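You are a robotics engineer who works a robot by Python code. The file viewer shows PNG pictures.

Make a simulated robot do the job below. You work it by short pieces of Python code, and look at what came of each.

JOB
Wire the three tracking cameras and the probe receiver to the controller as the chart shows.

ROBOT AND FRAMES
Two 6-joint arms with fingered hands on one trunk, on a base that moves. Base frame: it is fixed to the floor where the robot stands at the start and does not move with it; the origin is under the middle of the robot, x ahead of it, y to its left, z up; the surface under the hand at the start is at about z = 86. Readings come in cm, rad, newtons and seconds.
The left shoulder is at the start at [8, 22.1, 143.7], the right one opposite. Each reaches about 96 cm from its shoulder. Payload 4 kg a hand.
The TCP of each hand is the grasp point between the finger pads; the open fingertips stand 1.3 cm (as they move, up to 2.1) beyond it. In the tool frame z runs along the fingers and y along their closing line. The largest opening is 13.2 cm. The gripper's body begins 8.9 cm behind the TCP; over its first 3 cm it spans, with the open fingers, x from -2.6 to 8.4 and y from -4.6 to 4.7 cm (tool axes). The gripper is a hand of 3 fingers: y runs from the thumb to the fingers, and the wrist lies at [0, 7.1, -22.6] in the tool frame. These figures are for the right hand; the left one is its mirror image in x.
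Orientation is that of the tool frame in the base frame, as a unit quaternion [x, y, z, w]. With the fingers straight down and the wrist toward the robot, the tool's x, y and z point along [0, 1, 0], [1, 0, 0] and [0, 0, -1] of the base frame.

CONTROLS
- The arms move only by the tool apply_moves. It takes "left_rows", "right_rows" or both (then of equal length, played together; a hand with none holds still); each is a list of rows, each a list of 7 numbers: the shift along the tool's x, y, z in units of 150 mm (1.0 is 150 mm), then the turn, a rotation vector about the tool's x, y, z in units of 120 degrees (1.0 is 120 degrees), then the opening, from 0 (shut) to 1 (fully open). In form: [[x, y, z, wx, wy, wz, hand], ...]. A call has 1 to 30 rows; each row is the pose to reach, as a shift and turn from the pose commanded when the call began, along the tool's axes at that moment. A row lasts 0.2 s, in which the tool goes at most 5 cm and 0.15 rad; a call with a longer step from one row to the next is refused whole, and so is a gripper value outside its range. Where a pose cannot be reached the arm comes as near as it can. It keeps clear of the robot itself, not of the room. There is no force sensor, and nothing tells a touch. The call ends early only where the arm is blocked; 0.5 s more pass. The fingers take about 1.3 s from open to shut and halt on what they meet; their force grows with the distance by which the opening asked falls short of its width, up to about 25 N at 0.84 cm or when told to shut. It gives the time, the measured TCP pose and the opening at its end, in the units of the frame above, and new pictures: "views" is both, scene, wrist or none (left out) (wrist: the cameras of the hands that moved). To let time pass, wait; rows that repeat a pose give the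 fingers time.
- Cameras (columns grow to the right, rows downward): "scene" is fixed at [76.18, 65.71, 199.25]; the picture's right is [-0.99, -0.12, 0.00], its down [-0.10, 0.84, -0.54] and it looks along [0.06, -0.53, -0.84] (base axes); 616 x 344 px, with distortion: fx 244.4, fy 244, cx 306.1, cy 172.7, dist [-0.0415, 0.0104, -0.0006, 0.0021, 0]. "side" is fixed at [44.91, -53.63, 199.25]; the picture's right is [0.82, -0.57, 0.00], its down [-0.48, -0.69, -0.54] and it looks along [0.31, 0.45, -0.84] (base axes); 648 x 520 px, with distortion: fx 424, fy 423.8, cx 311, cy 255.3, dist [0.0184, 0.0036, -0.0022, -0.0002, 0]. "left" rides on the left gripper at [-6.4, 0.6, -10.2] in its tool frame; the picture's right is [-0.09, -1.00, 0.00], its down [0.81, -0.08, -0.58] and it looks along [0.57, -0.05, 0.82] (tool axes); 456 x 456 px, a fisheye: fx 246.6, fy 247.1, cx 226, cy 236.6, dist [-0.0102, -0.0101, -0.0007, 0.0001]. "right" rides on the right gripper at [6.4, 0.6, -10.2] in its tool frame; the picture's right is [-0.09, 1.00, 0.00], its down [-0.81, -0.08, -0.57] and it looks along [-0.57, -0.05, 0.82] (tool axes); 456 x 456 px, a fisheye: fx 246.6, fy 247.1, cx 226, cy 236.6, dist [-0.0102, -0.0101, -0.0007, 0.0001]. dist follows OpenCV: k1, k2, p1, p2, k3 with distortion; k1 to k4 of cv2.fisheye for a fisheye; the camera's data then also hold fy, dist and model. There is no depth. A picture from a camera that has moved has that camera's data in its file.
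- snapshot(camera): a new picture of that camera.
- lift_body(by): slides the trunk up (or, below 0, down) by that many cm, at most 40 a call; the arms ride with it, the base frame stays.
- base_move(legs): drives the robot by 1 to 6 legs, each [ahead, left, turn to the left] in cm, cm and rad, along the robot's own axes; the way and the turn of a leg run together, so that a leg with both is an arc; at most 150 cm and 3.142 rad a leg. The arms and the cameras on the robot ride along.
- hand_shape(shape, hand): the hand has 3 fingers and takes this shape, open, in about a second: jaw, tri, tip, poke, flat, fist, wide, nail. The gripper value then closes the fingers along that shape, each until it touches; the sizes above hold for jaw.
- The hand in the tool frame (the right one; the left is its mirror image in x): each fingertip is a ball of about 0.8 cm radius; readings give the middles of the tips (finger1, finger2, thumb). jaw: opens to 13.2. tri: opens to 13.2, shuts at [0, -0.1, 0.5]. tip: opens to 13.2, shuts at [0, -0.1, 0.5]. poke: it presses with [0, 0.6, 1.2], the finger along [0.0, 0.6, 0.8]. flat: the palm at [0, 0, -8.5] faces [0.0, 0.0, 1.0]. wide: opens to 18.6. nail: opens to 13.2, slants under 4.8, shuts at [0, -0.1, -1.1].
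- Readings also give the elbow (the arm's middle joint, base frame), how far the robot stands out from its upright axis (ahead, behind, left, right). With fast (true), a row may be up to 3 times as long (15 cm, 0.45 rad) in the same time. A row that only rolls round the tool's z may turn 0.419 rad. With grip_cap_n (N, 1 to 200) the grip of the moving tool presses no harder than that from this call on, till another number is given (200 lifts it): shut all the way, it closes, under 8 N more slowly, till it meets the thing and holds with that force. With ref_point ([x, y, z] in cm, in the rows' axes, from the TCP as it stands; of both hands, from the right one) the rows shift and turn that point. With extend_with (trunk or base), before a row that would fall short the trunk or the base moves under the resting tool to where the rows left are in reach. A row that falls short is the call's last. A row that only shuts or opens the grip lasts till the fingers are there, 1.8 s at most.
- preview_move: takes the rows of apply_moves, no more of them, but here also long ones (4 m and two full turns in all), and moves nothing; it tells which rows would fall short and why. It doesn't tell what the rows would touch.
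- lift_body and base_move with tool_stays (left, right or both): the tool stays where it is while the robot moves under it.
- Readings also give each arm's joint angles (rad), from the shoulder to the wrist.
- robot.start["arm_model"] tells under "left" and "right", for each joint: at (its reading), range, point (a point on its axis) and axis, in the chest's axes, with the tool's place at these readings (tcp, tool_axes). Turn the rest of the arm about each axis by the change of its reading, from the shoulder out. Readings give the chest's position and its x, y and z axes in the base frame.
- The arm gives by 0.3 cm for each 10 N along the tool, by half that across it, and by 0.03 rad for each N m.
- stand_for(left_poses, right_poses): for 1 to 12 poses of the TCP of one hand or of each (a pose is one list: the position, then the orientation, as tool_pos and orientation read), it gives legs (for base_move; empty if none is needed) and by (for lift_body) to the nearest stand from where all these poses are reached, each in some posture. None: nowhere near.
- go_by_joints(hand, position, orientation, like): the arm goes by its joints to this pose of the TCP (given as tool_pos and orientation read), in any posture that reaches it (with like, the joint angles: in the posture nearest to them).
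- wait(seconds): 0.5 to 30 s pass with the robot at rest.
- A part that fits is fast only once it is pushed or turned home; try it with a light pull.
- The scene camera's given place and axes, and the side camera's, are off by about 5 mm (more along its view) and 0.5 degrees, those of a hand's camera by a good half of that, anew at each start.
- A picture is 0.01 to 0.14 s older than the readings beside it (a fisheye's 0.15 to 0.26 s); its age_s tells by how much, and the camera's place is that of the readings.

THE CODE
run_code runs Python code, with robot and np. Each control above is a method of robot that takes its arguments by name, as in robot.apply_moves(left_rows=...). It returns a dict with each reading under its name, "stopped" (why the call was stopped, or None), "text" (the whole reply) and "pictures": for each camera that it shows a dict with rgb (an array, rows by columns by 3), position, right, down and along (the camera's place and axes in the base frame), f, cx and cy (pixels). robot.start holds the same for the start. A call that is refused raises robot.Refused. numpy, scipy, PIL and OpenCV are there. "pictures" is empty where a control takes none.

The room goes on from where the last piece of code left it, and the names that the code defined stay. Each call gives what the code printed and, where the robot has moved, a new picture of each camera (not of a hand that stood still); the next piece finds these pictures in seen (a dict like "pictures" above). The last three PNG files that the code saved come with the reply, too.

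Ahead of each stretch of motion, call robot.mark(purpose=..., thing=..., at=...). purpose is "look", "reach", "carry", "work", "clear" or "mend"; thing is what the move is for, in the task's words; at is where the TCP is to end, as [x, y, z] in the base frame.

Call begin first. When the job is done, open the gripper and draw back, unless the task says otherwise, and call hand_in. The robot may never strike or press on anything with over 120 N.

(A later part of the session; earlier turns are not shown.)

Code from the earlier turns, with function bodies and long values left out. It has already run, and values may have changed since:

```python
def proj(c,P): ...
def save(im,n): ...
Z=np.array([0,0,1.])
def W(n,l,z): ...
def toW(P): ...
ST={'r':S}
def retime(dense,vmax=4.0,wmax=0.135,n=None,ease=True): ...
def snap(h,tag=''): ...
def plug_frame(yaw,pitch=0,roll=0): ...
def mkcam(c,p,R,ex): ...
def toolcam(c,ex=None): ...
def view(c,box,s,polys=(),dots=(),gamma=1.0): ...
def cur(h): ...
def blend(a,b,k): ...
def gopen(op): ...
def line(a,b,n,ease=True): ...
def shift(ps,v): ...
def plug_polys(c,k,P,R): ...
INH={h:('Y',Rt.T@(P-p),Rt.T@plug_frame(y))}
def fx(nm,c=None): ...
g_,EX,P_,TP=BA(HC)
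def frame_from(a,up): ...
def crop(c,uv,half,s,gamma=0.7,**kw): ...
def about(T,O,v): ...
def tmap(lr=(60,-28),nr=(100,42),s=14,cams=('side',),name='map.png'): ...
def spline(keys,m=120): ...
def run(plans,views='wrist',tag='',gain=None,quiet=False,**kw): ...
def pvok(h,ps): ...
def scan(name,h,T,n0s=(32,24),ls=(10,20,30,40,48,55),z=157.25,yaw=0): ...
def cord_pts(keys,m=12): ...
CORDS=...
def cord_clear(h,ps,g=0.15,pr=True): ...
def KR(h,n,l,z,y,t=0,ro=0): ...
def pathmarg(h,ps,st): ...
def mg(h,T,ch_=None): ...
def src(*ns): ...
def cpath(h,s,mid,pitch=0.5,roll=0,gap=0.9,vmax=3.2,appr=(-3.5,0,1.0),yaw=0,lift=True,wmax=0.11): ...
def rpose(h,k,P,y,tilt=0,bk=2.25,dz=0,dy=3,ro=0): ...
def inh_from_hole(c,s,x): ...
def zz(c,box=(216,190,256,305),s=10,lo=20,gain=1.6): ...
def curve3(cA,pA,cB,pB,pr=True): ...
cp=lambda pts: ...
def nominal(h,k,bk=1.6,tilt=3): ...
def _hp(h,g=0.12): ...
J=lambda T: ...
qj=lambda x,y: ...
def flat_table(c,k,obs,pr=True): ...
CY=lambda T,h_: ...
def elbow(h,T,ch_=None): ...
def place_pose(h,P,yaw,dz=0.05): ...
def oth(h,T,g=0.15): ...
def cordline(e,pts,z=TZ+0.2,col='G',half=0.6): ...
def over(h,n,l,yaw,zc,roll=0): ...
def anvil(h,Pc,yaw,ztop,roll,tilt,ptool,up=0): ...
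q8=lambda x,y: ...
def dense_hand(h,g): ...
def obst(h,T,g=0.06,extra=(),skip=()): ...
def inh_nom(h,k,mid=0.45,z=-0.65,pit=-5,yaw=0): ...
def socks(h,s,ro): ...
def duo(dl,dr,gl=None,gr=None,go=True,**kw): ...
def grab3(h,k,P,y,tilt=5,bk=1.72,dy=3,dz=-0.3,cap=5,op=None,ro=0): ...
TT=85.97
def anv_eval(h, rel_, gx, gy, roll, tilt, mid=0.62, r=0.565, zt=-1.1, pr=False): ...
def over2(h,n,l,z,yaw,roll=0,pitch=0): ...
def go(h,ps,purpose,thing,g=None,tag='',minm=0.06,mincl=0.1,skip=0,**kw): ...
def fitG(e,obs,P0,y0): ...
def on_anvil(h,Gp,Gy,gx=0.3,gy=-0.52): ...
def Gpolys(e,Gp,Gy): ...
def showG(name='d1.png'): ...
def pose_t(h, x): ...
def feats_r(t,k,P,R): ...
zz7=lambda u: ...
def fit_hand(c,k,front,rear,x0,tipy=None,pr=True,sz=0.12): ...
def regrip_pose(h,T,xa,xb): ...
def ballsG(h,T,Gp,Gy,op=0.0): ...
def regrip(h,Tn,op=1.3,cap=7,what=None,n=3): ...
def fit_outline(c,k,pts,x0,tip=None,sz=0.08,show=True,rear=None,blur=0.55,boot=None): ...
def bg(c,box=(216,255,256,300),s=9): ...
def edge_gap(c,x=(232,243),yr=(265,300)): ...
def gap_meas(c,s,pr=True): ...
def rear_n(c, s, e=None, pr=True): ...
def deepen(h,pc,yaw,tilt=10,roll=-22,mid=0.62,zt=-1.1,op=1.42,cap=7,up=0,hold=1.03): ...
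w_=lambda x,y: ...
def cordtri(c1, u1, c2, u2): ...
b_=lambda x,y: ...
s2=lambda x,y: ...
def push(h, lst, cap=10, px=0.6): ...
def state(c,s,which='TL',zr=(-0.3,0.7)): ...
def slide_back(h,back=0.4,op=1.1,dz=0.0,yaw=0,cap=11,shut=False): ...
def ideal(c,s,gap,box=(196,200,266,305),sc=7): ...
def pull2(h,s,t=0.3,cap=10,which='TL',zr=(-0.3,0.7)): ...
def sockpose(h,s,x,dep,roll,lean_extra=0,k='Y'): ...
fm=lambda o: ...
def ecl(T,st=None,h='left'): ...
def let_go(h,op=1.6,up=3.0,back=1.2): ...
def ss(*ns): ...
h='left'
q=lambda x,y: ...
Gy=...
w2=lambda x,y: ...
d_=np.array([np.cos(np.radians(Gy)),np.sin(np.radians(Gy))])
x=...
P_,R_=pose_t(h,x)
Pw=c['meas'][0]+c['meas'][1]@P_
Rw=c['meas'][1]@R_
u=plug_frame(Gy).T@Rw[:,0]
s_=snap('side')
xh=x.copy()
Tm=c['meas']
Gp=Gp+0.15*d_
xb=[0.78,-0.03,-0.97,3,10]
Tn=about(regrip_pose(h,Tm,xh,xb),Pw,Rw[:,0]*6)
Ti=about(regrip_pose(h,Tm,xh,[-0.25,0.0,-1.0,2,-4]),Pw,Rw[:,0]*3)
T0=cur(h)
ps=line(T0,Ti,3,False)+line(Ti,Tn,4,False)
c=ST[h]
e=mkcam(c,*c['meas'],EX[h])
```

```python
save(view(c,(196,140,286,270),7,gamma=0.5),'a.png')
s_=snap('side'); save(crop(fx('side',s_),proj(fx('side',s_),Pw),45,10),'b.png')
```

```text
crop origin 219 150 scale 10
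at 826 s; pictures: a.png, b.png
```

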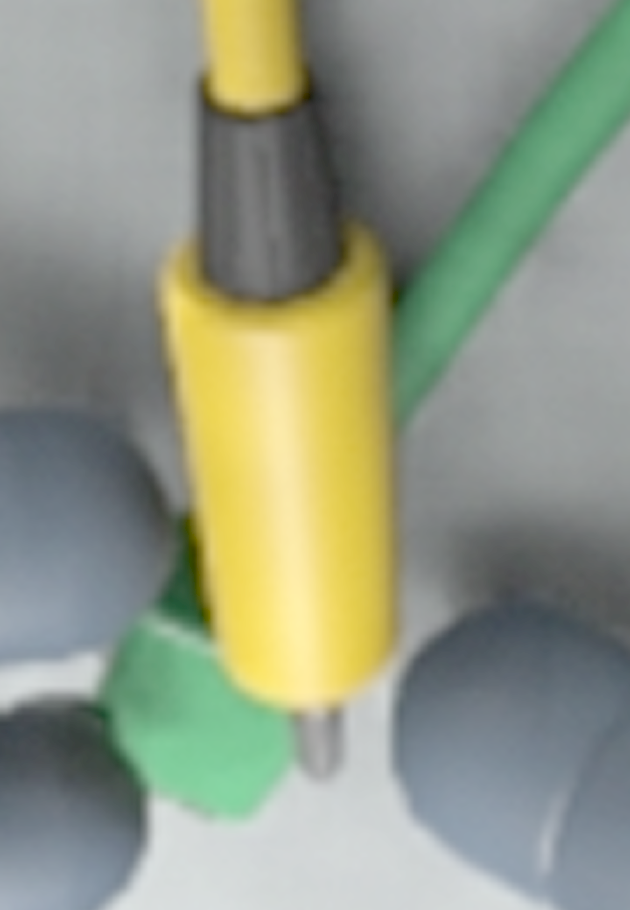

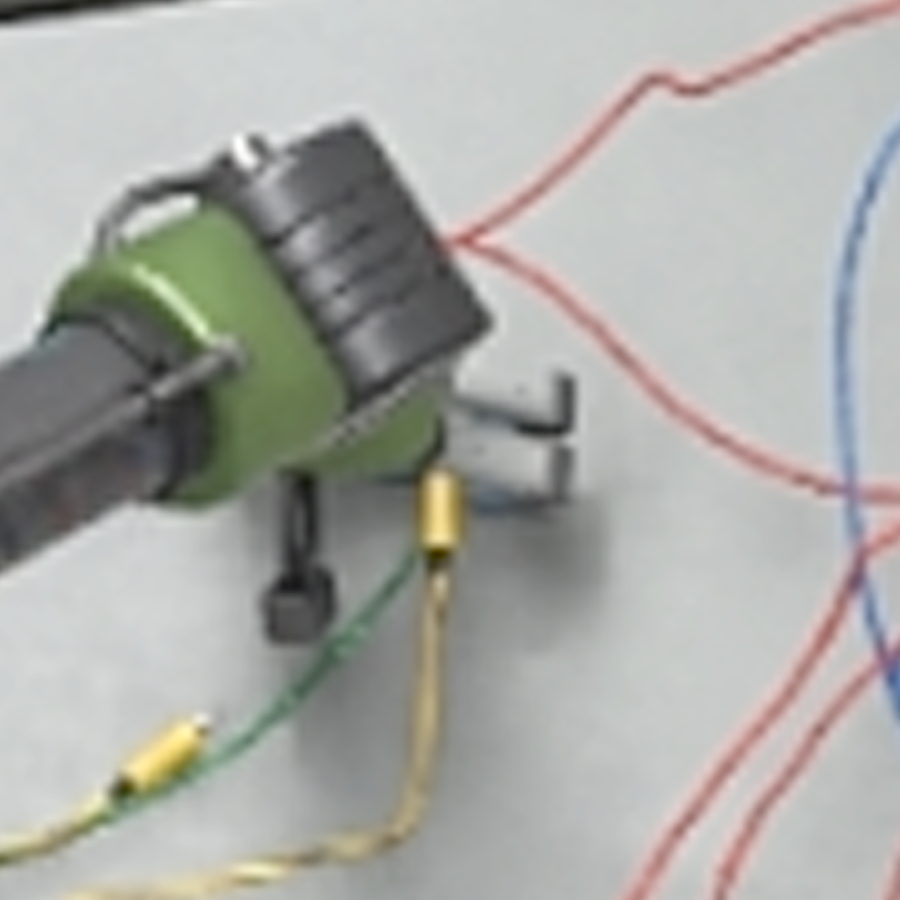

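```python
w3=lambda x,y:(x,y-420)
x=fit_outline(c,'Y',[w3(160,290),w3(186,450),w3(218,650),w3(300,709),w3(370,688),w3(390,270),w3(394,470),w3(400,630)],[-1.5,0,-1.0,8,5],tip=w3(320,782),rear=w3(272,303),sz=0.3,blur=0.35,show=False)
Tm=c['meas'];P_,R_=pose_t(h,x); Pw=Tm[0]+Tm[1]@P_; Rw=Tm[1]@R_; u=plug_frame(Gy).T@Rw[:,0]
print('in G frame',(plug_frame(Gy).T@(Pw-W(*Gp,TT))).round(2),'yaw',np.degrees(np.arctan2(u[1],u[0])),'pitch',np.degrees(np.arcsin(u[2])))
print('rear end',(plug_frame(Gy).T@(Pw-1.4*Rw[:,0]-W(*Gp,TT))).round(2),'front',(plug_frame(Gy).T@(Pw+1.4*Rw[:,0]-W(*Gp,TT))).round(2))
save(view(c,(196,140,286,270),7,gamma=0.5,polys=plug_polys(e,'Y',Pw,Rw)),'a.png')
tmap(lr=(80,20),nr=(90,36),s=14,cams=('side','scene'))
```

```text
in hand: mid -1.85 y 0.10 z -1.51 yaw 11.2 tilt 11.7 res [-0.5 -0.1  0.2  0.3  0.5 -0.7 -0.   0.1 -0.2 -0.6  0.1 -0.3 -0.6  0.1]
in G frame [-3.8  -0.22  0.81] yaw 22.56812385417731 pitch 13.399999123254815
rear end [-5.06 -0.75  0.48] front [-2.55  0.3   1.13]
at 826 s; pictures: a.png, map.png
```

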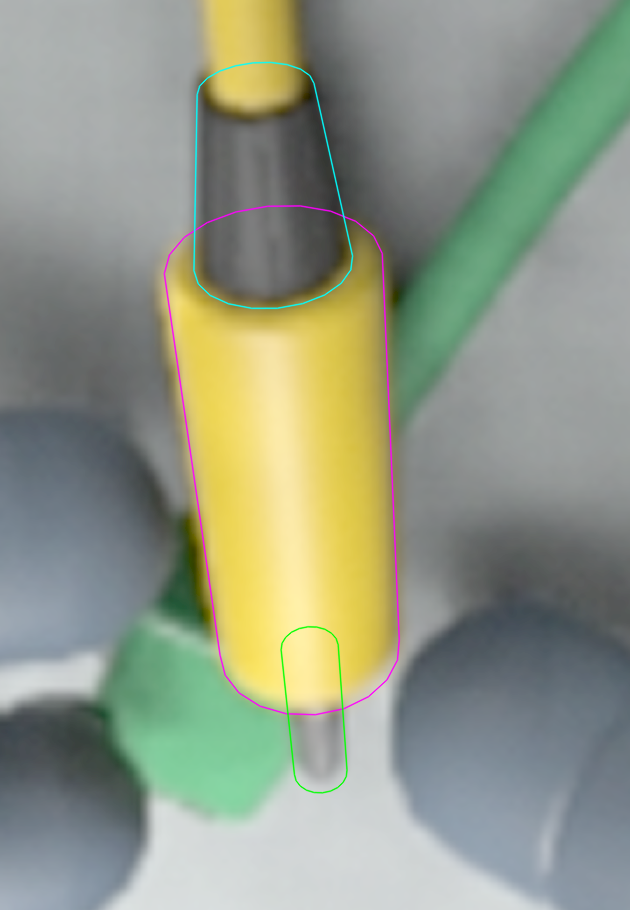

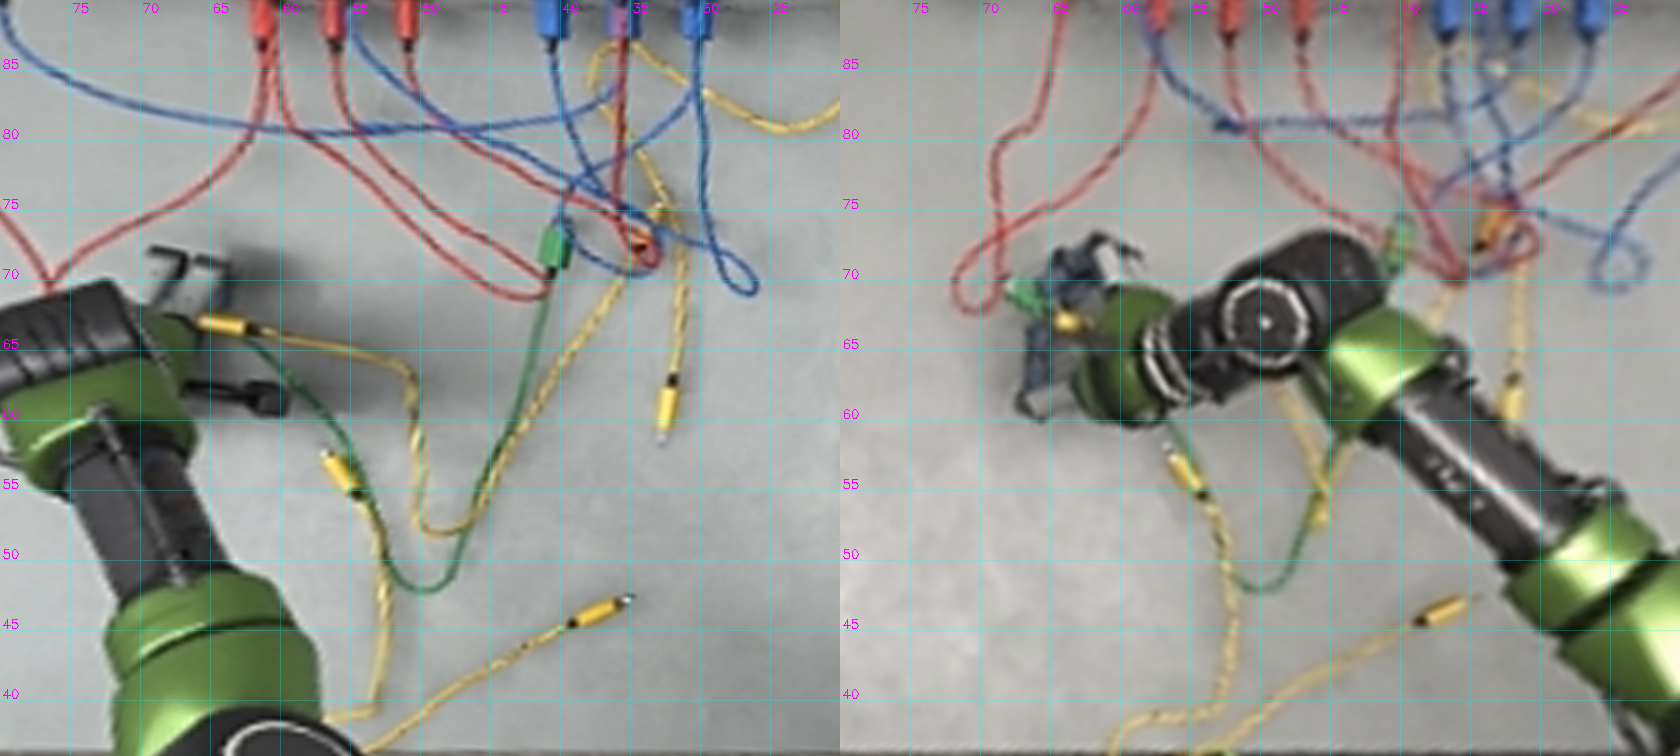

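```python
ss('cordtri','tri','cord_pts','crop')
cs=fx('side',snap('side')); cc=fx('scene',snap('scene'))
save(view(cs,(200,130,340,270),7),'a.png'); save(view(cc,(235,190,355,280),8),'b.png')
```

```text
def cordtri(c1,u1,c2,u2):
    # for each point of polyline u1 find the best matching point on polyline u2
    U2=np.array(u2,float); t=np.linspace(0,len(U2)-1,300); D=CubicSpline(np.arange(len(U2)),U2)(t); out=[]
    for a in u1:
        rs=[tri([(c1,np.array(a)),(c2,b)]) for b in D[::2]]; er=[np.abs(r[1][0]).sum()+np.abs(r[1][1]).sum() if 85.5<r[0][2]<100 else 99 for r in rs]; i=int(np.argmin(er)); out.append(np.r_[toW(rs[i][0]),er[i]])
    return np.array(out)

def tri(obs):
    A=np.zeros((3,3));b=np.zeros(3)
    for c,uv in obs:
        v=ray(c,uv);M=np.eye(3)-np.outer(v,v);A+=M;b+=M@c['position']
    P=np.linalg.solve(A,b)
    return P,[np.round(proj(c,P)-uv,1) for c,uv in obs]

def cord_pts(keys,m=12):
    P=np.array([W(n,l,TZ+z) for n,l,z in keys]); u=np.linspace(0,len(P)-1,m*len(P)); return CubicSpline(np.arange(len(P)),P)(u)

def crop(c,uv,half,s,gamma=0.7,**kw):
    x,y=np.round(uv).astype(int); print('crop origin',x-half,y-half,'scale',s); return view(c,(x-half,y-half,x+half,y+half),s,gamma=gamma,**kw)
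at 826 s; pictures: a.png, b.png
```

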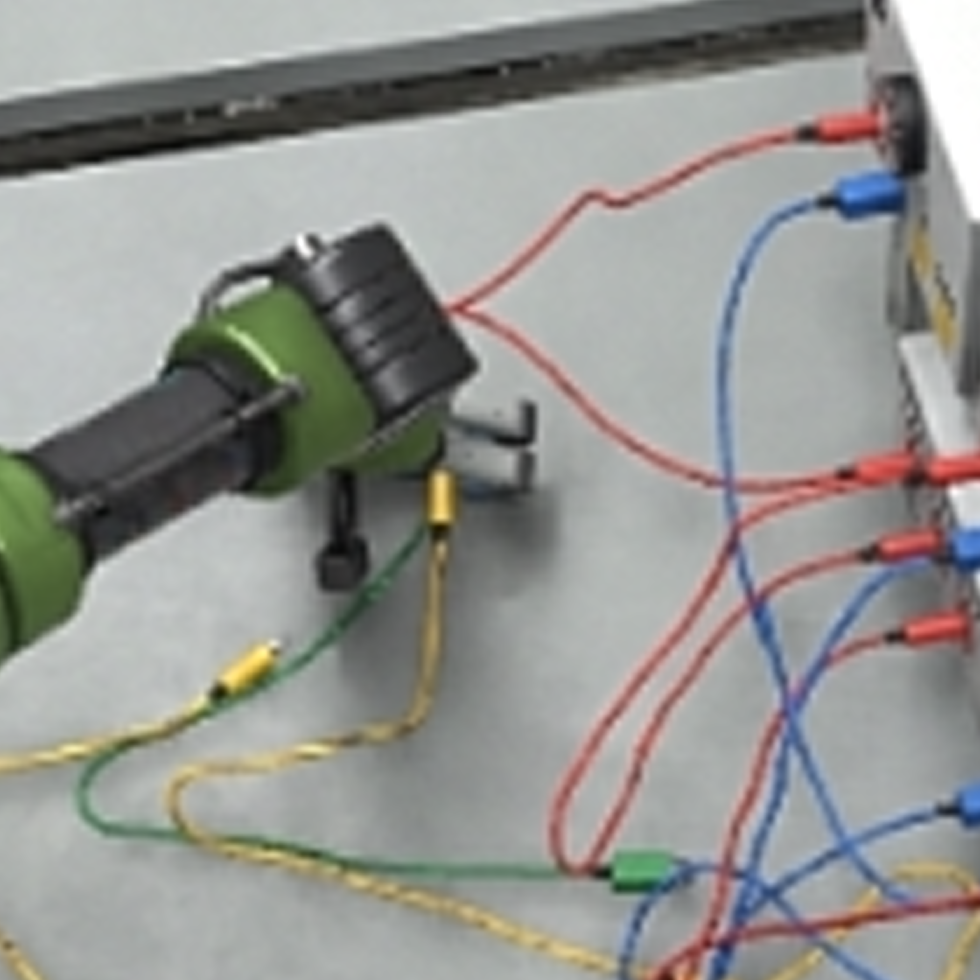

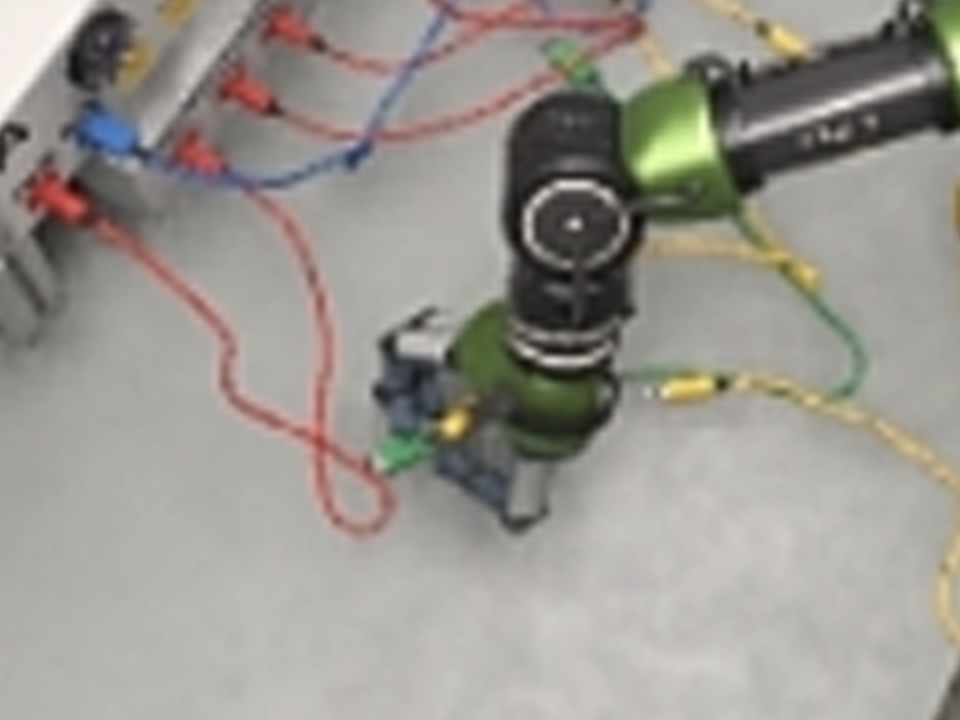

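```python
a_=lambda p:[(200+x/7,130+y/7) for x,y in p]; b2=lambda p:[(235+x/8,190+y/8) for x,y in p]
A=cordtri(cs,a_([(800,484),(720,483),(620,435),(540,365),(455,308),(415,315)]),cc,b2([(215,165),(250,190),(305,260),(328,350),(320,440),(330,510),(360,530),(390,505)]))
B=cordtri(cs,a_([(470,303),(530,255),(595,193),(680,175),(790,133)]),cc,b2([(390,505),(370,470),(320,440),(240,400),(225,340),(160,275),(95,220)]))
print(A.round(1),B.round(1),sep='\n')
print('Y2b',toW(Pw).round(2),'heading',np.degrees(np.arctan2(*toW(Rw[:,0])[1::-1])))
```

```text
[[83.8 58.6 89.5  0. ]
 [80.2 59.9 89.1  0.1]
 [75.9 63.2 89.8  0. ]
 [72.9 68.3 90.2  0. ]
 [69.3 72.4 90.7  0. ]
 [67.3 72.  91.1  0. ]]
[[69.8 69.7 93.7  0.2]
 [73.1 70.5 95.5  0.2]
 [76.4 69.9 99.4  0. ]
 [78.9 69.  99.9 11.3]
 [81.3 69.6 99.9 33.8]]
Y2b [66.92 63.64 86.78] heading 79.08266232272636
at 826 s; pictures: none, as the robot has not moved
```

```python
CORDS['R1']=cord_pts([(86,58.4,3.7),(80.2,59.9,3),(75.9,63.2,3.7),(72.9,68.3,4.1),(69.3,72.4,4.6),(67.3,72,5.2),(69.8,69.7,7.6),(73.1,70.5,9.4),(76.4,69.9,13.3),(81,68.5,15.5),(86,67.6,16.7)])
def ballsY(h,T,Pw,Rw,op=0.0):
    s=1 if h=='left' else -1; out={}
    for n,(p,rad) in {'th':((0,-1.3-op,-1.3),0.87),'ff':((1.2*s,1.3+op,-1.1),0.8),'rf':((-1.2*s,1.3+op,-1.1),0.8)}.items():
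        u=Rw.T@(T[0]+T[1]@np.array(p)-Pw); out[n]=round(float(np.hypot(max(0,abs(u[0])-1.4),max(0,np.hypot(u[1],u[2])-0.55))-rad),2)
    return out
Pw0=Pw+Z*0.05; Rw0=frame_from(Rw[:,0],Z)
def hand_at(h,Pw,Rw,x):
    Pb,Rb=pose_t(h,x); R=Rw@Rb.T; return Pw-R@Pb,R
xb=[-0.05,-0.05,-0.8,1,3]; Tn=hand_at(h,Pw0,Rw0,xb); T0=cur(h)
Tmid=shift(blend(T0,Tn,0.45),Z*0.35)
ps=line(T0,Tmid,2,False)+line(Tmid,Tn,3,False)
for p in ps: print(ballsY(h,p,Pw0,Rw0,0.45),ballsG(h,p,Gp,Gy,0.45))
print(ballsG(h,Tn,Gp,Gy,0),ecl(Tn)); cord_clear(h,ps)
```

```text
{'th': 0.22, 'ff': 0.98, 'rf': 0.36} {'th': (0.92, 0.26), 'ff': (0.66, 1.44), 'rf': (1.03, 0.42)}
{'th': 0.27, 'ff': 0.9, 'rf': 0.45} {'th': (1.08, 0.56), 'ff': (0.72, 1.46), 'rf': (1.34, 0.55)}
{'th': 0.3, 'ff': 0.73, 'rf': 0.45} {'th': (1.18, 0.54), 'ff': (0.55, 1.21), 'rf': (1.5, 0.38)}
{'th': 0.33, 'ff': 0.6, 'rf': 0.45} {'th': (1.32, 0.51), 'ff': (0.45, 0.96), 'rf': (1.68, 0.2)}
{'th': 0.35, 'ff': 0.51, 'rf': 0.45} {'th': (1.5, 0.49), 'ff': (0.44, 0.69), 'rf': (1.88, 0.01)}
{'th': (1.18, 0.49), 'ff': (0.36, 0.69), 'rf': (1.69, 0.01)} (0.39, [19.0, 30.0])
{'B1': (11.3, 4, 35), 'B2': (19.6, 4, 35), 'B3': (7.2, 4, 3), 'R2': (15.2, 4, 35), 'R1': (2.5, 4, 3)} of 5
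at 826 s; pictures: none, as the robot has not moved
```

```python
Tn=shift(Tn,Z*-0.03); ps[-1]=Tn
robot.mark(purpose='mend',thing='grip the yellow sync plug again',at=Tn[0].tolist())
assert 'every row' in pvok(h,ps)
r=run({h:(ps,gopen(1.95))},tag='down',grip_cap_n=5,gain=0); cd=ST[h]
e=mkcam(cd,*cd['meas'],EX[h])
save(np.hstack([view(cd,(196,190,266,305),7,gamma=0.5),view(cd,(196,190,266,305),7,gamma=0.5,polys=plug_polys(e,'Y',Pw0,Rw0))]),'d1.png')
```

```text
preview: every row is in reach
left W [67.14 63.86 86.08] err [ 0.12 -0.04  0.04] [-0.1  0.1  0.2] open 2.06  t 827.2
at 827 s; pictures: scene, left, side, d1.png
```

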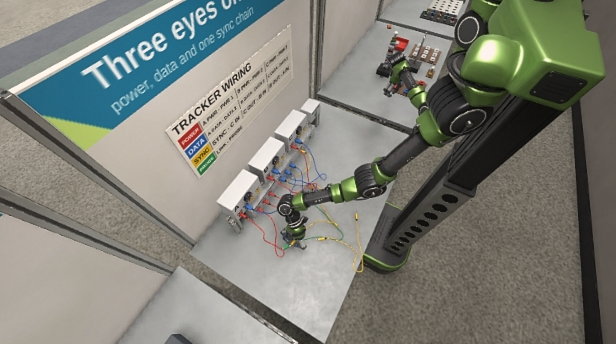

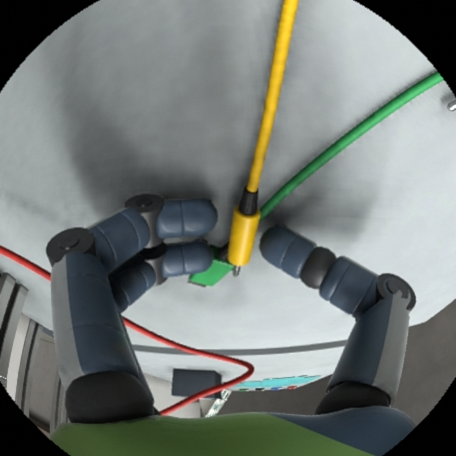

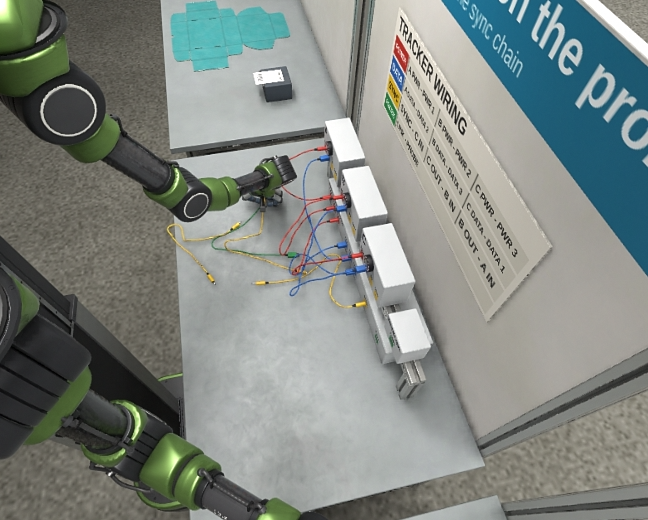

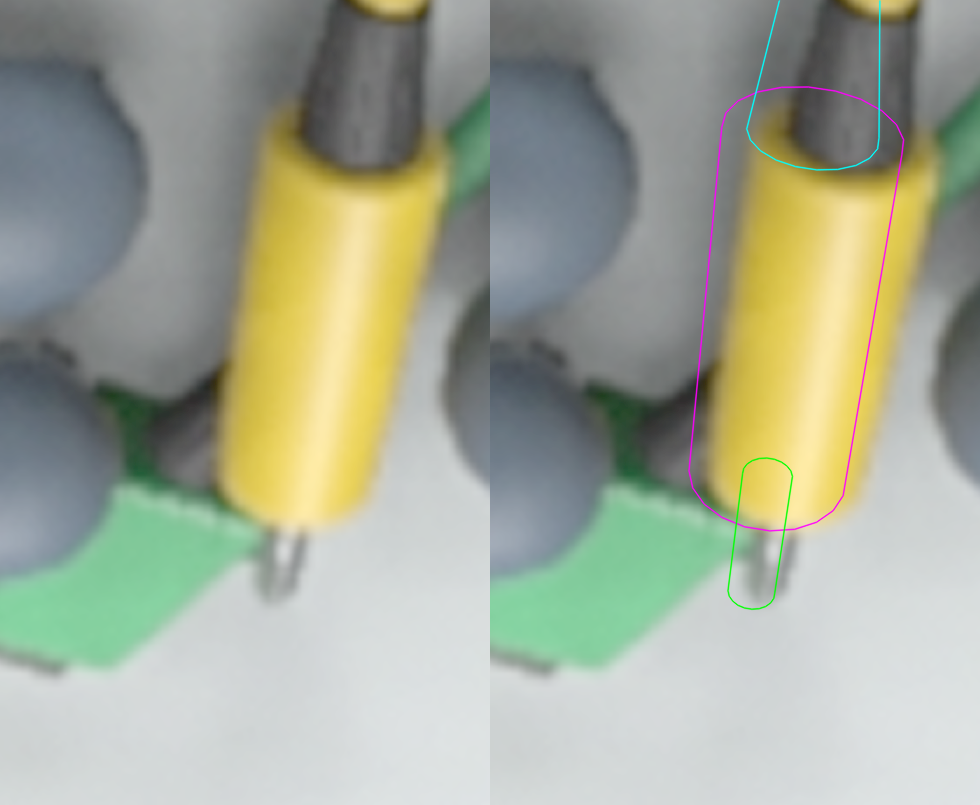

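```python
q2=lambda x,y:np.array([196+x/7,190+y/7])
Gp,Gy=fitG(e,{'rl':q2(270,533),'fl':q2(115,672),'br':q2(95,378),'pl':q2(62,679)},Gp,Gy)
T1=shift(cur(h),-cur(h)[1][:,1]*0.1)
r=run({h:([T1]*3,0)},tag='shut',grip_cap_n=5,gain=0); cg=ST[h]
save(np.hstack([view(x_,(196,200,266,305),7,gamma=0.6) for x_ in (cd,cg)]),'d1.png')
```

```text
G at [68.74 66.84 54.33  0.06] res [-0.7 -0.3 -0.3 -0.9  0.6  1.4  0.5 -0.9  0.9]
left W [67.05 63.89 86.11] err [ 0.13 -0.03  0.07] [-0.1  0.   0.2] open 0.5 [[-1.17, 1.13, -1.14], [1.23, 1.07, -1.0], [0.01, -1.29, -1.18]] t 828.5
at 829 s; pictures: scene, left, side, d1.png
```

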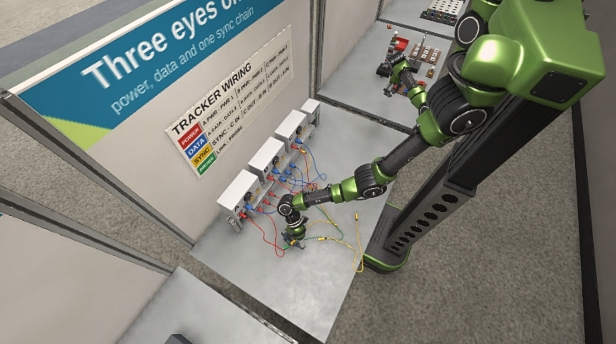

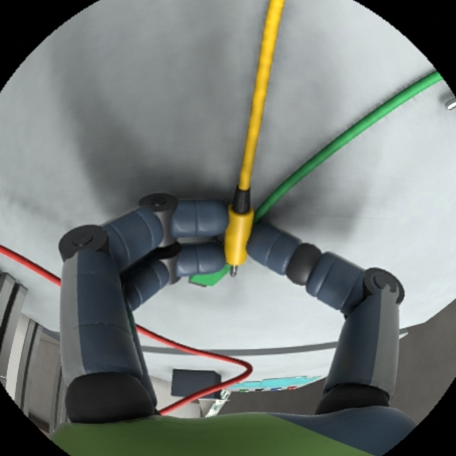

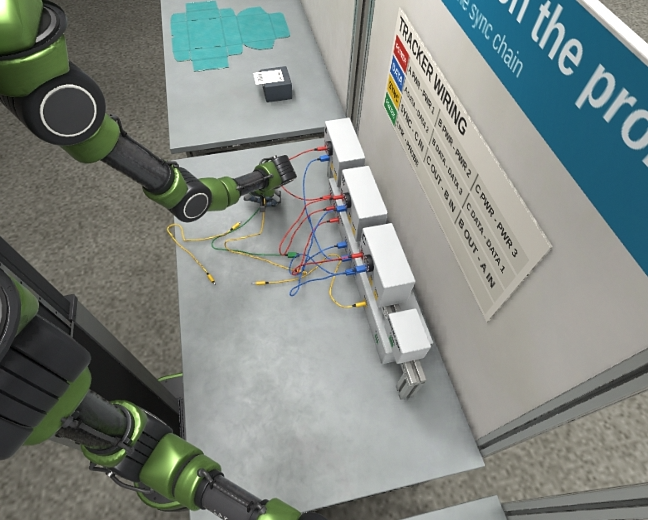

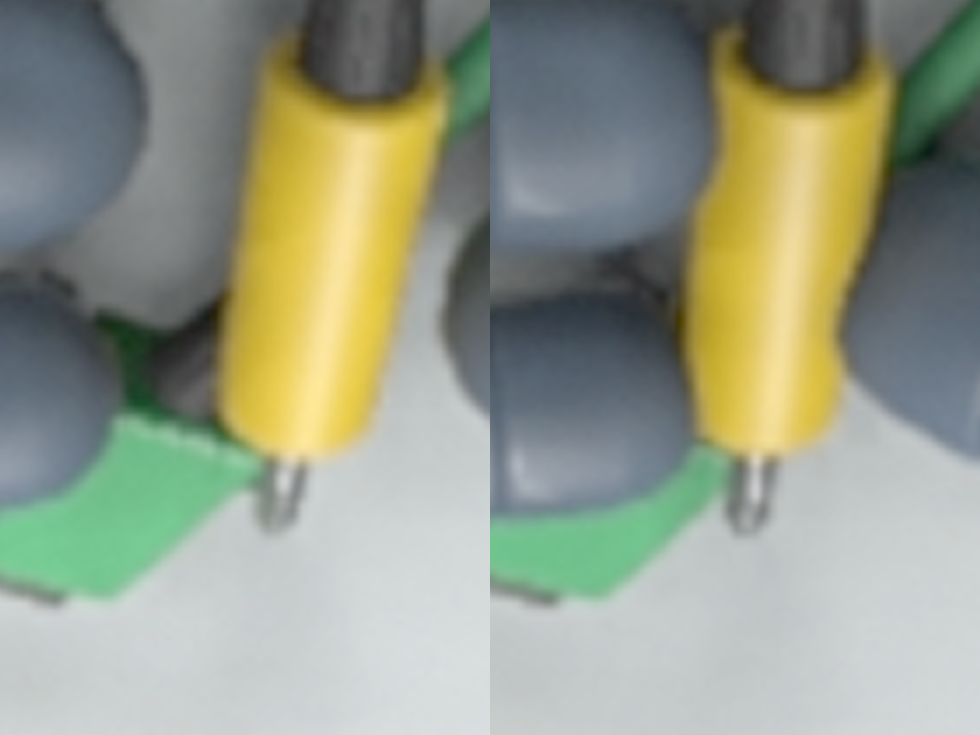

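```python
x=fit_outline(cg,'Y',[(712,50),(692,240),(686,330),(760,457),(815,447),(894,70),(878,190),(842,390)],[-0.07,-0.1,-0.8,1,3],tip=(745,536),rear=(812,95),sz=0.04,blur=0.3)
xh=x; INH[h]=('Y',*pose_t(h,x))
for a in(45,52,58,64,70,76):
    p=np.array([52,48])+31*np.array([np.cos(np.radians(a)),np.sin(np.radians(a))])
    for hd,ro,pit in((60,0,10),(60,15,15),(80,-10,15),(40,0,15)):
        T=over2(h,*p,TT+2.0,hd,ro,pit); print(a,p.round(1),hd,ro,pit,cord_clear(h,[T],pr=False)['R1'],ecl(T))
```

```text
in hand: mid -0.03 y -0.12 z -0.79 yaw 0.7 tilt 1.9 res [-0.1 -0.1  0.2  0.4  0.1 -0.1 -0.1  0.2 -0.1 -0.4 -0.2 -0.4  0.1 -0. ]
45 [73.9 69.9] 60 0 10 (np.float64(-0.9), 0, 14) (0.03, [27.0, 37.0])
Traceback (most recent call last):
  File "code613", line 6, in <module>
    T=over2(h,*p,TT+2.0,hd,ro,pit); print(a,p.round(1),hd,ro,pit,cord_clear(h,[T],pr=False)['R1'],ecl(T))
                                                                 ~~~~~~~~~~^^^^^^^^^^^^^^^^
  File "code280", line 11, in cord_clear
    P,r=arm_pts(h,ch,q,*T,g); D=np.linalg.norm(P[:,None]-C[None],axis=2)-r[:,None]-0.2; ds.append((D.min(),int(D.min(1).argmin())))
        ~~~~~~~^^^^^^^^^^^^^
  File "code69", line 3, in arm_pts
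    hp,hr=hand_pts(h,g); hr=hr.copy(); hr[-1]=4.1; _,_,A,Pp=fk(h,q,True); Pp=Pp@ch[1].T+ch[0]; a6=ch[1]@A[4]; w=p+R@WR
                                                            ~~^^^^^^^^^^
  File "code6", line 15, in fk
    Ri=rodr(m['ax'][i],q[i]-m['q0'][i]); ti=m['pt'][i]-Ri@m['pt'][i]
                       ~^^^
TypeError: 'NoneType' object is not subscriptable
at 829 s; pictures: d2.png
```

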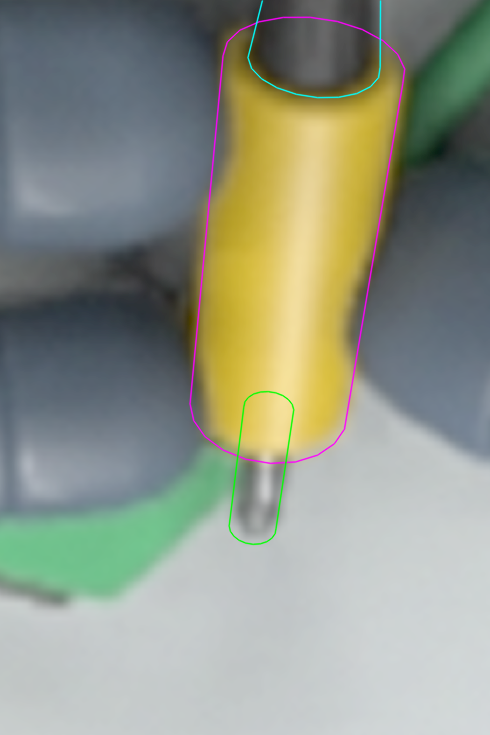

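```python
def hclear(h,T,C,g=0.08):
    P,r,ix=dense_hand(h,g); P=P@T[1].T+T[0]; return round(float((np.linalg.norm(P[:,None]-C[None],axis=2)-r[:,None]-0.2).min()),1)
for a in(45,52,58,64,70,76):
    p=np.array([52,48])+31*np.array([np.cos(np.radians(a)),np.sin(np.radians(a))]); print(a,p.round(1))
    for hd,ro,pit in((60,-15,15),(60,-20,30),(80,-10,20),(40,-10,20)):
        T=over2(h,*p,TT+1.8,hd,ro,pit); print('    ',hd,ro,pit,hclear(h,T,CORDS['R1']),ecl(T))
```

```text
45 [73.9 69.9]
     60 -15 15 -0.8 (0.42, [20.0, 34.0])
     60 -20 30 -0.7 (0.59, [16.0, 30.0])
     80 -10 20 0.0 (0.26, [24.0, 34.0])
     40 -10 20 -0.8 (0.53, [18.0, 32.0])
52 [71.1 72.4]
     60 -15 15 -0.9 (0.44, [19.0, 34.0])
     60 -20 30 -0.8 (0.6, [15.0, 30.0])
     80 -10 20 -1.1 (0.31, [22.0, 35.0])
     40 -10 20 -0.8 (0.54, [17.0, 32.0])
58 [68.4 74.3]
     60 -15 15 -0.8 (0.46, [18.0, 35.0])
     60 -20 30 -0.2 (0.62, [14.0, 31.0])
     80 -10 20 -0.7 (0.36, [20.0, 35.0])
     40 -10 20 -0.7 (0.55, [16.0, 33.0])
64 [65.6 75.9]
     60 -15 15 -0.9 (0.49, [17.0, 35.0])
     60 -20 30 -0.2 (0.63, [13.0, 31.0])
     80 -10 20 -1.0 (0.41, [19.0, 35.0])
     40 -10 20 -0.8 (0.58, [15.0, 33.0])
70 [62.6 77.1]
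     60 -15 15 1.8 (0.53, [16.0, 35.0])
     60 -20 30 2.3 (0.66, [12.0, 31.0])
     80 -10 20 0.5 (0.46, [17.0, 35.0])
     40 -10 20 1.8 (0.6, [14.0, 33.0])
76 [59.5 78.1]
     60 -15 15 4.9 (0.56, [14.0, 35.0])
     60 -20 30 5.4 (0.68, [11.0, 30.0])
     80 -10 20 3.5 (0.52, [16.0, 34.0])
     40 -10 20 4.9 (0.63, [13.0, 33.0])
at 829 s; pictures: none, as the robot has not moved
```

```python
T0=cur(h); lift=[shift(T0,Z*d) for d in (0.25,0.7,1.3)]
pcA=on_anvil(h,Gp,Gy,-0.05,-0.42); yy=Gy+9
Tov=over2(h,73.5,69.7,TT+2.2,58,-15,14)
Tab=over2(h,*pcA,TT+0.82+0.55+0.75,yy,-20,4)
Tmid=over2(h,69.6,66.6,TT+2.7,66,-8,12)
ps=lift+retime(spline([lift[-1],Tmid,Tov]),vmax=1.8,wmax=0.09)+[Tov]+retime(spline([Tov,Tab]),vmax=1.8,wmax=0.09)
print(len(ps),[min(v[0] for v in ballsG(h,p,Gp,Gy).values()) for p in ps])
r=go(h,ps,'mend','draw slack into the yellow cord and return to the step',tag='slack',skip=3,grip_cap_n=5)
c=ST[h]; e=mkcam(c,*c['meas'],EX[h])
save(np.hstack([view(c,(196,150,276,305),6,gamma=0.6),view(c,(196,150,276,305),6,gamma=0.6,polys=Gpolys(e,Gp,Gy)+plug_polys(toolcam(c),*INH[h]))]),'d1.png')
tmap(lr=(80,20),nr=(90,36),s=14,cams=('side','scene'))
```

```text
19 [0.46, 0.81, 1.34, 1.31, 1.42, 1.38, 1.33, 1.34, 1.3, 1.97, 2.75, 3.13, 3.13, 2.77, 1.97, 0.98, 0.58, 0.71, 0.8]
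left {'n': 16, 'marg': np.float64(0.37), 'at': 0, 'jstep': np.float64(0.1), 'clear': (1.0, 8, 12), 'cat': 14, 'other': np.float64(38.3), 'qend': [0.84, 0.28, 1.06, -0.37, -1.36, -1.2]}
preview: every row is in reach
left W [68.79 66.97 87.21] err [-0.03 -0.09 -0.18] [-0.1  0.  -0.1] open 0.46 [[-1.17, 1.1, -1.05], [1.12, 0.9, -1.03], [-0.03, -1.1, -1.23]] t 833.6
at 834 s; pictures: scene, left, side, d1.png, map.png
```

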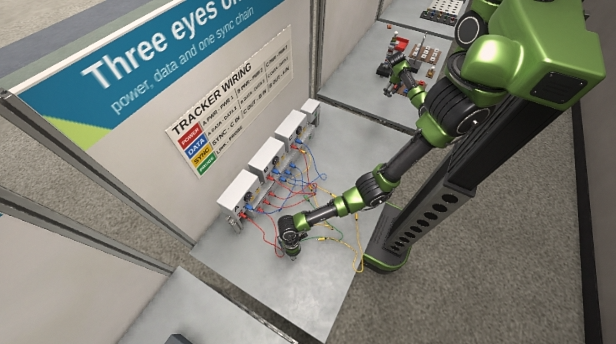

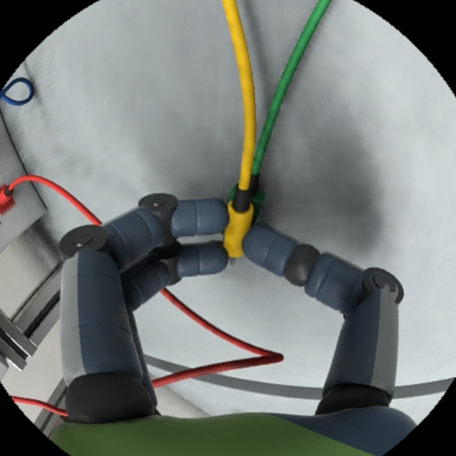

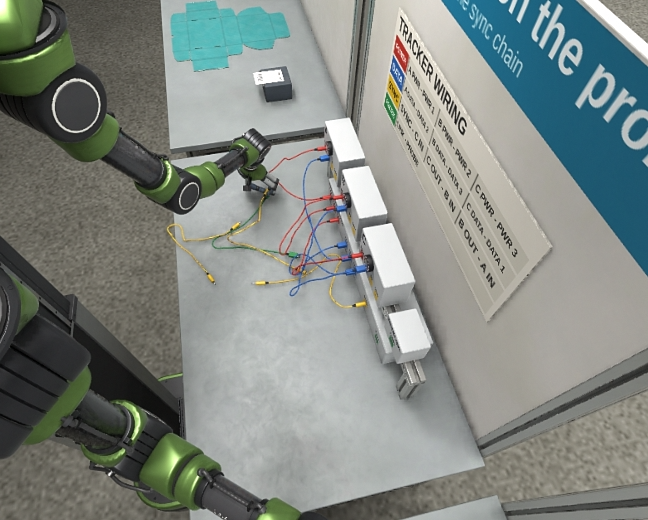

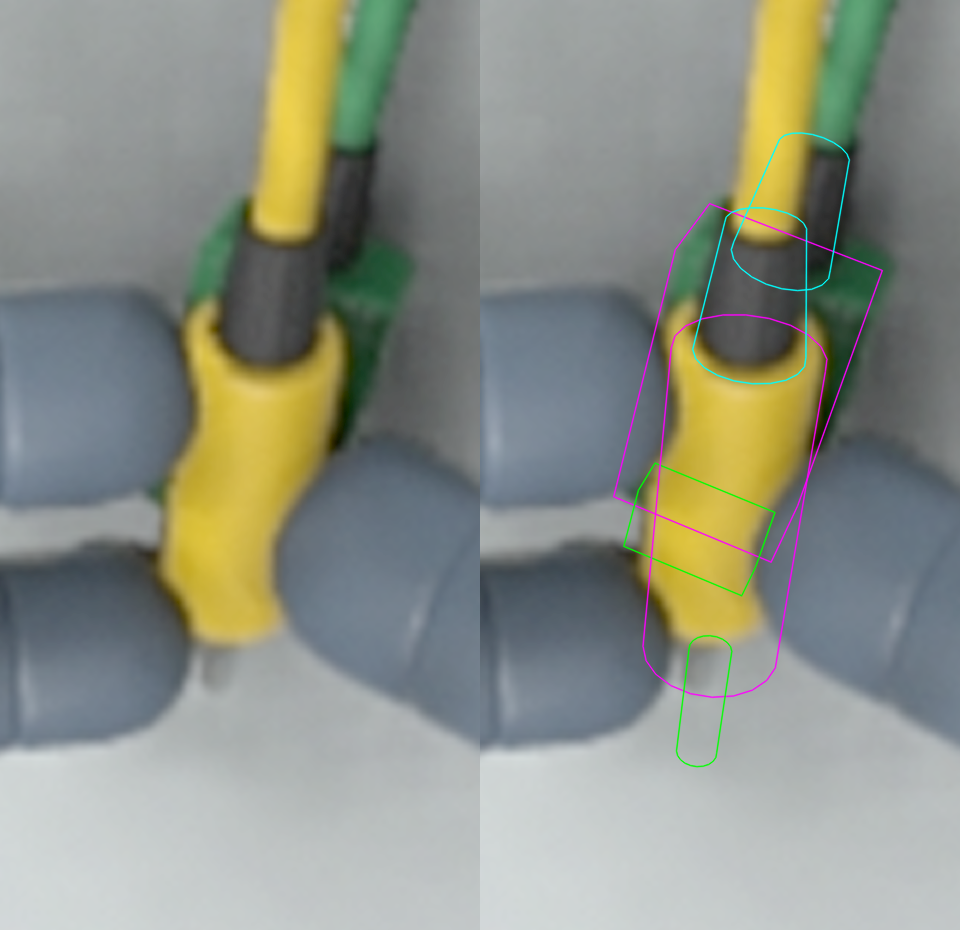

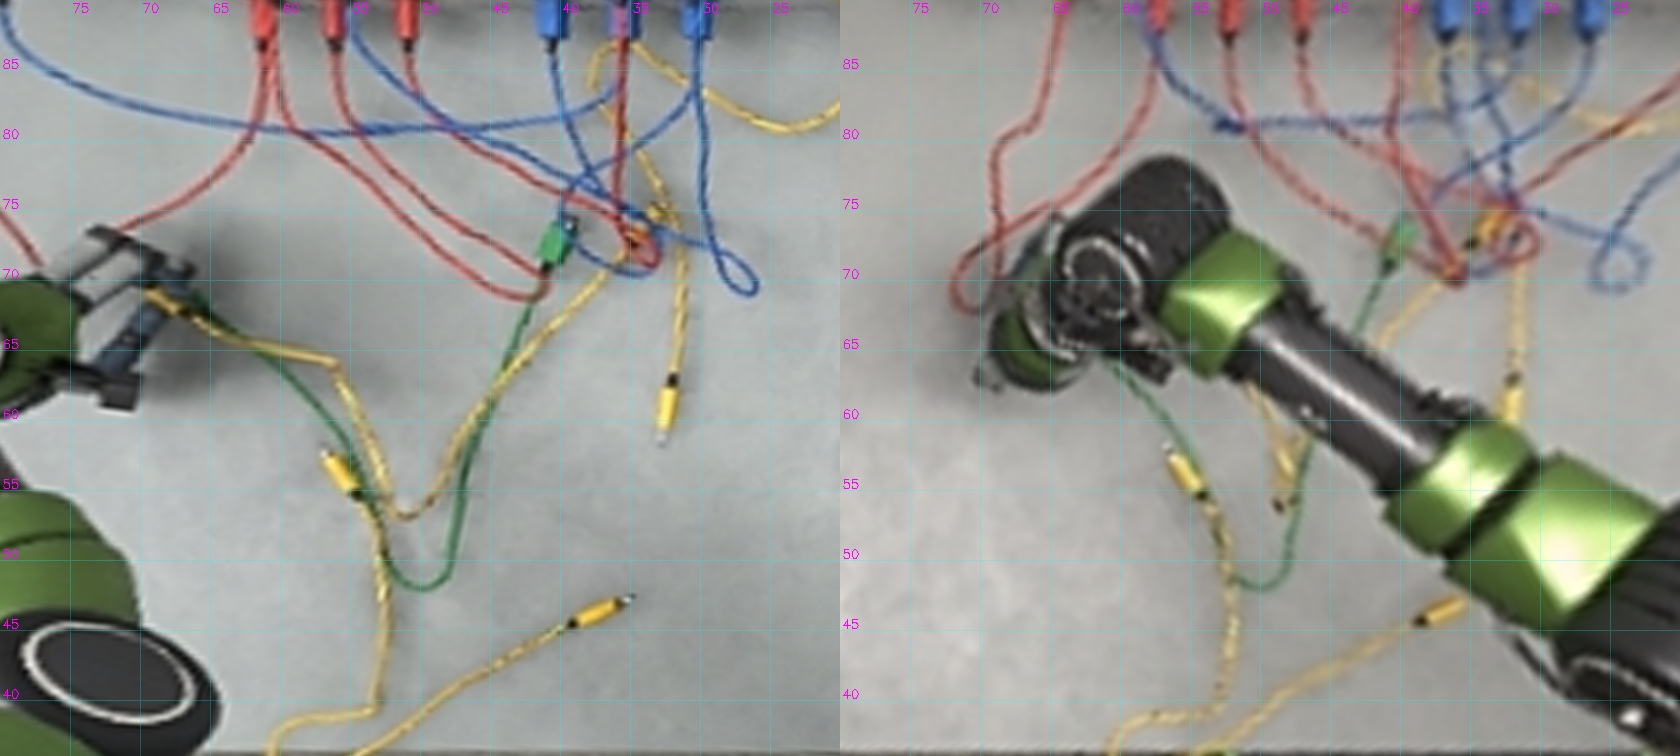

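```python
w6=lambda x,y:((x/6)*7,(150+y/6-200)*7)
x=fit_outline(c,'Y',[w6(186,330),w6(166,510),w6(162,570),w6(235,645),w6(347,345),w6(334,440)],[-0.1,-0.15,-0.5,0,12],tip=w6(215,692),rear=w6(272,370),sz=0.08,blur=0.3)
xh=x; INH[h]=('Y',*pose_t(h,x))
Gp,Gy=fitG(e,{'bl':np.array([196+415/6,150+262/6]),'br':np.array([196+245/6,150+198/6]),'fr':np.array([196+143/6,150+492/6])},Gp,Gy)
xb=[0.8,-0.05,-1.0,3,13]; res=[]
for ry in(8,14,20,26):
  best=[]
  for gx in(-0.9,-0.6,-0.3,0,0.3):
    for gy in(-0.5,-0.6,-0.7,-0.8,-0.9):
      for ro in(-14,-18,-22):
        p_=on_anvil(h,Gp,Gy,gx,gy); pit=5; Rw_=plug_frame(Gy+ry,pit,ro); Pw_=W(*p_,TT+0.82+0.55+0.1)
        Tn=hand_at(h,Pw_,Rw_,xb); a=ballsG(h,Tn,Gp,Gy); b=ballsG(h,Tn,Gp,Gy,0.15)
        sup=[(np.array([1.325,0.75])-np.abs(plug_frame(Gy).T@(Pw_+Rw_[:,0]*s-W(*Gp,0)))[:2]).min() for s in(-0.3,-1.3)]
        if sup[0]>0.1 and sup[1]>0.1: best.append((min(a['th'][0],a['rf'][0],b['th'][1]),gx,gy,ro,np.round(sup,2).tolist(),a))
  best.sort(key=lambda t:-t[0]); print(ry); [print('  ',t) for t in best[:3]]
```

```text
in hand: mid -0.20 y -0.10 z -0.59 yaw 0.4 tilt 11.7 res [-0.4 -0.4  0.1  0.3 -0.  -0.7  0.  -0.3 -0.1 -0.2 -0.4 -0. ]
G at [68.61 66.8  53.79  0.01] res [-0.2  0.3 -0.  -0.2  0.3 -0.1  0.1]
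8
   (-0.13, -0.3, -0.5, -22, [0.29, 0.34], {'th': (0.03, 0.17), 'ff': (0.51, 1.33), 'rf': (-0.13, 0.6)})
   (-0.16, -0.9, -0.5, -22, [0.29, 0.43], {'th': (0.03, 0.17), 'ff': (0.51, 1.33), 'rf': (-0.16, 0.6)})
   (-0.16, -0.6, -0.5, -22, [0.29, 0.43], {'th': (0.03, 0.17), 'ff': (0.51, 1.33), 'rf': (-0.16, 0.6)})
14
   (-0.07, -0.9, -0.5, -22, [0.32, 0.56], {'th': (-0.06, 0.17), 'ff': (0.51, 1.33), 'rf': (-0.07, 0.6)})
   (-0.07, -0.6, -0.5, -22, [0.32, 0.56], {'th': (-0.06, 0.17), 'ff': (0.51, 1.33), 'rf': (-0.07, 0.6)})
   (-0.07, -0.3, -0.5, -22, [0.32, 0.37], {'th': (-0.06, 0.17), 'ff': (0.51, 1.33), 'rf': (-0.07, 0.6)})
20
   (-0.07, -0.9, -0.5, -14, [0.35, 0.69], {'th': (-0.07, 0.34), 'ff': (0.37, 1.17), 'rf': (-0.07, 0.43)})
   (-0.07, -0.6, -0.5, -14, [0.35, 0.69], {'th': (-0.07, 0.34), 'ff': (0.35, 1.17), 'rf': (-0.07, 0.43)})
   (-0.07, -0.3, -0.5, -14, [0.35, 0.41], {'th': (-0.07, 0.34), 'ff': (0.35, 1.17), 'rf': (-0.07, 0.43)})
26
   (-0.05, -0.9, -0.7, -18, [0.18, 0.62], {'th': (-0.05, 0.26), 'ff': (0.47, 1.25), 'rf': (-0.05, 0.51)})
   (-0.05, -0.6, -0.7, -18, [0.18, 0.62], {'th': (-0.05, 0.26), 'ff': (0.43, 1.25), 'rf': (-0.05, 0.51)})
   (-0.05, -0.3, -0.7, -18, [0.18, 0.46], {'th': (-0.05, 0.26), 'ff': (0.43, 1.25), 'rf': (-0.05, 0.51)})
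at 834 s; pictures: d2.png
```

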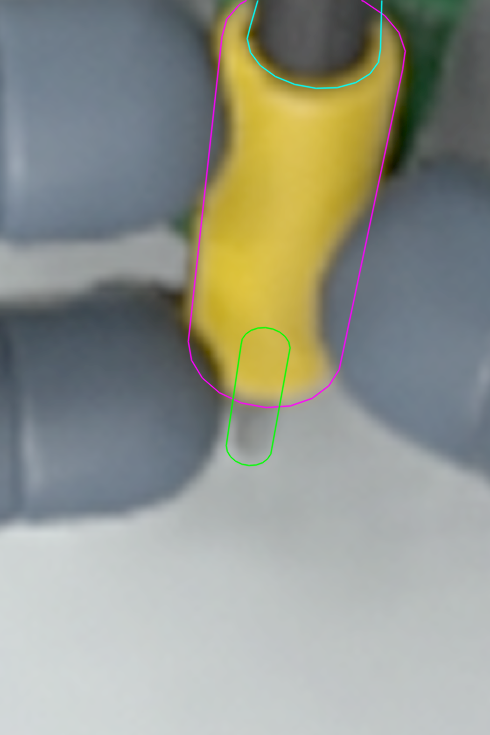

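```python
pcA=on_anvil(h,Gp,Gy,-0.55,-0.55); yy=Gy+19
Ts=over2(h,*pcA,TT+0.82+0.55+0.03,yy,-18,1.5); T0=cur(h)
print(ballsG(h,Ts,Gp,Gy),ecl(Ts))
ps=[shift(blend(T0,Ts,0.35),Z*0.2),shift(blend(T0,Ts,0.75),Z*0.3),shift(Ts,Z*0.2),Ts]
r=go(h,ps,'carry','yellow sync plug onto the step',tag='onanvil',mincl=-0.5,grip_cap_n=5,gain=0)
c0=ST[h]; e=mkcam(c0,*c0['meas'],EX[h])
showG()
```

```text
{'th': (0.57, 0.87), 'ff': (1.1, 1.78), 'rf': (0.46, 1.27)} (0.64, [16.0, 31.0])
left {'n': 4, 'marg': np.float64(0.63), 'at': 2, 'jstep': np.float64(0.12), 'clear': (0.6, 8, 12), 'cat': 3, 'other': np.float64(38.9), 'qend': [0.79, 0.24, 1.09, -0.45, -1.37, -0.89]}
preview: every row is in reach
left W [68.93 67.82 87.01] err [0.1  0.01 0.11] [ 0.1 -0.2 -0.2] open 0.5 [[-1.25, 1.26, -0.99], [1.12, 0.9, -1.03], [-0.03, -1.1, -1.23]] t 834.7
at 835 s; pictures: scene, left, side, d1.png
```

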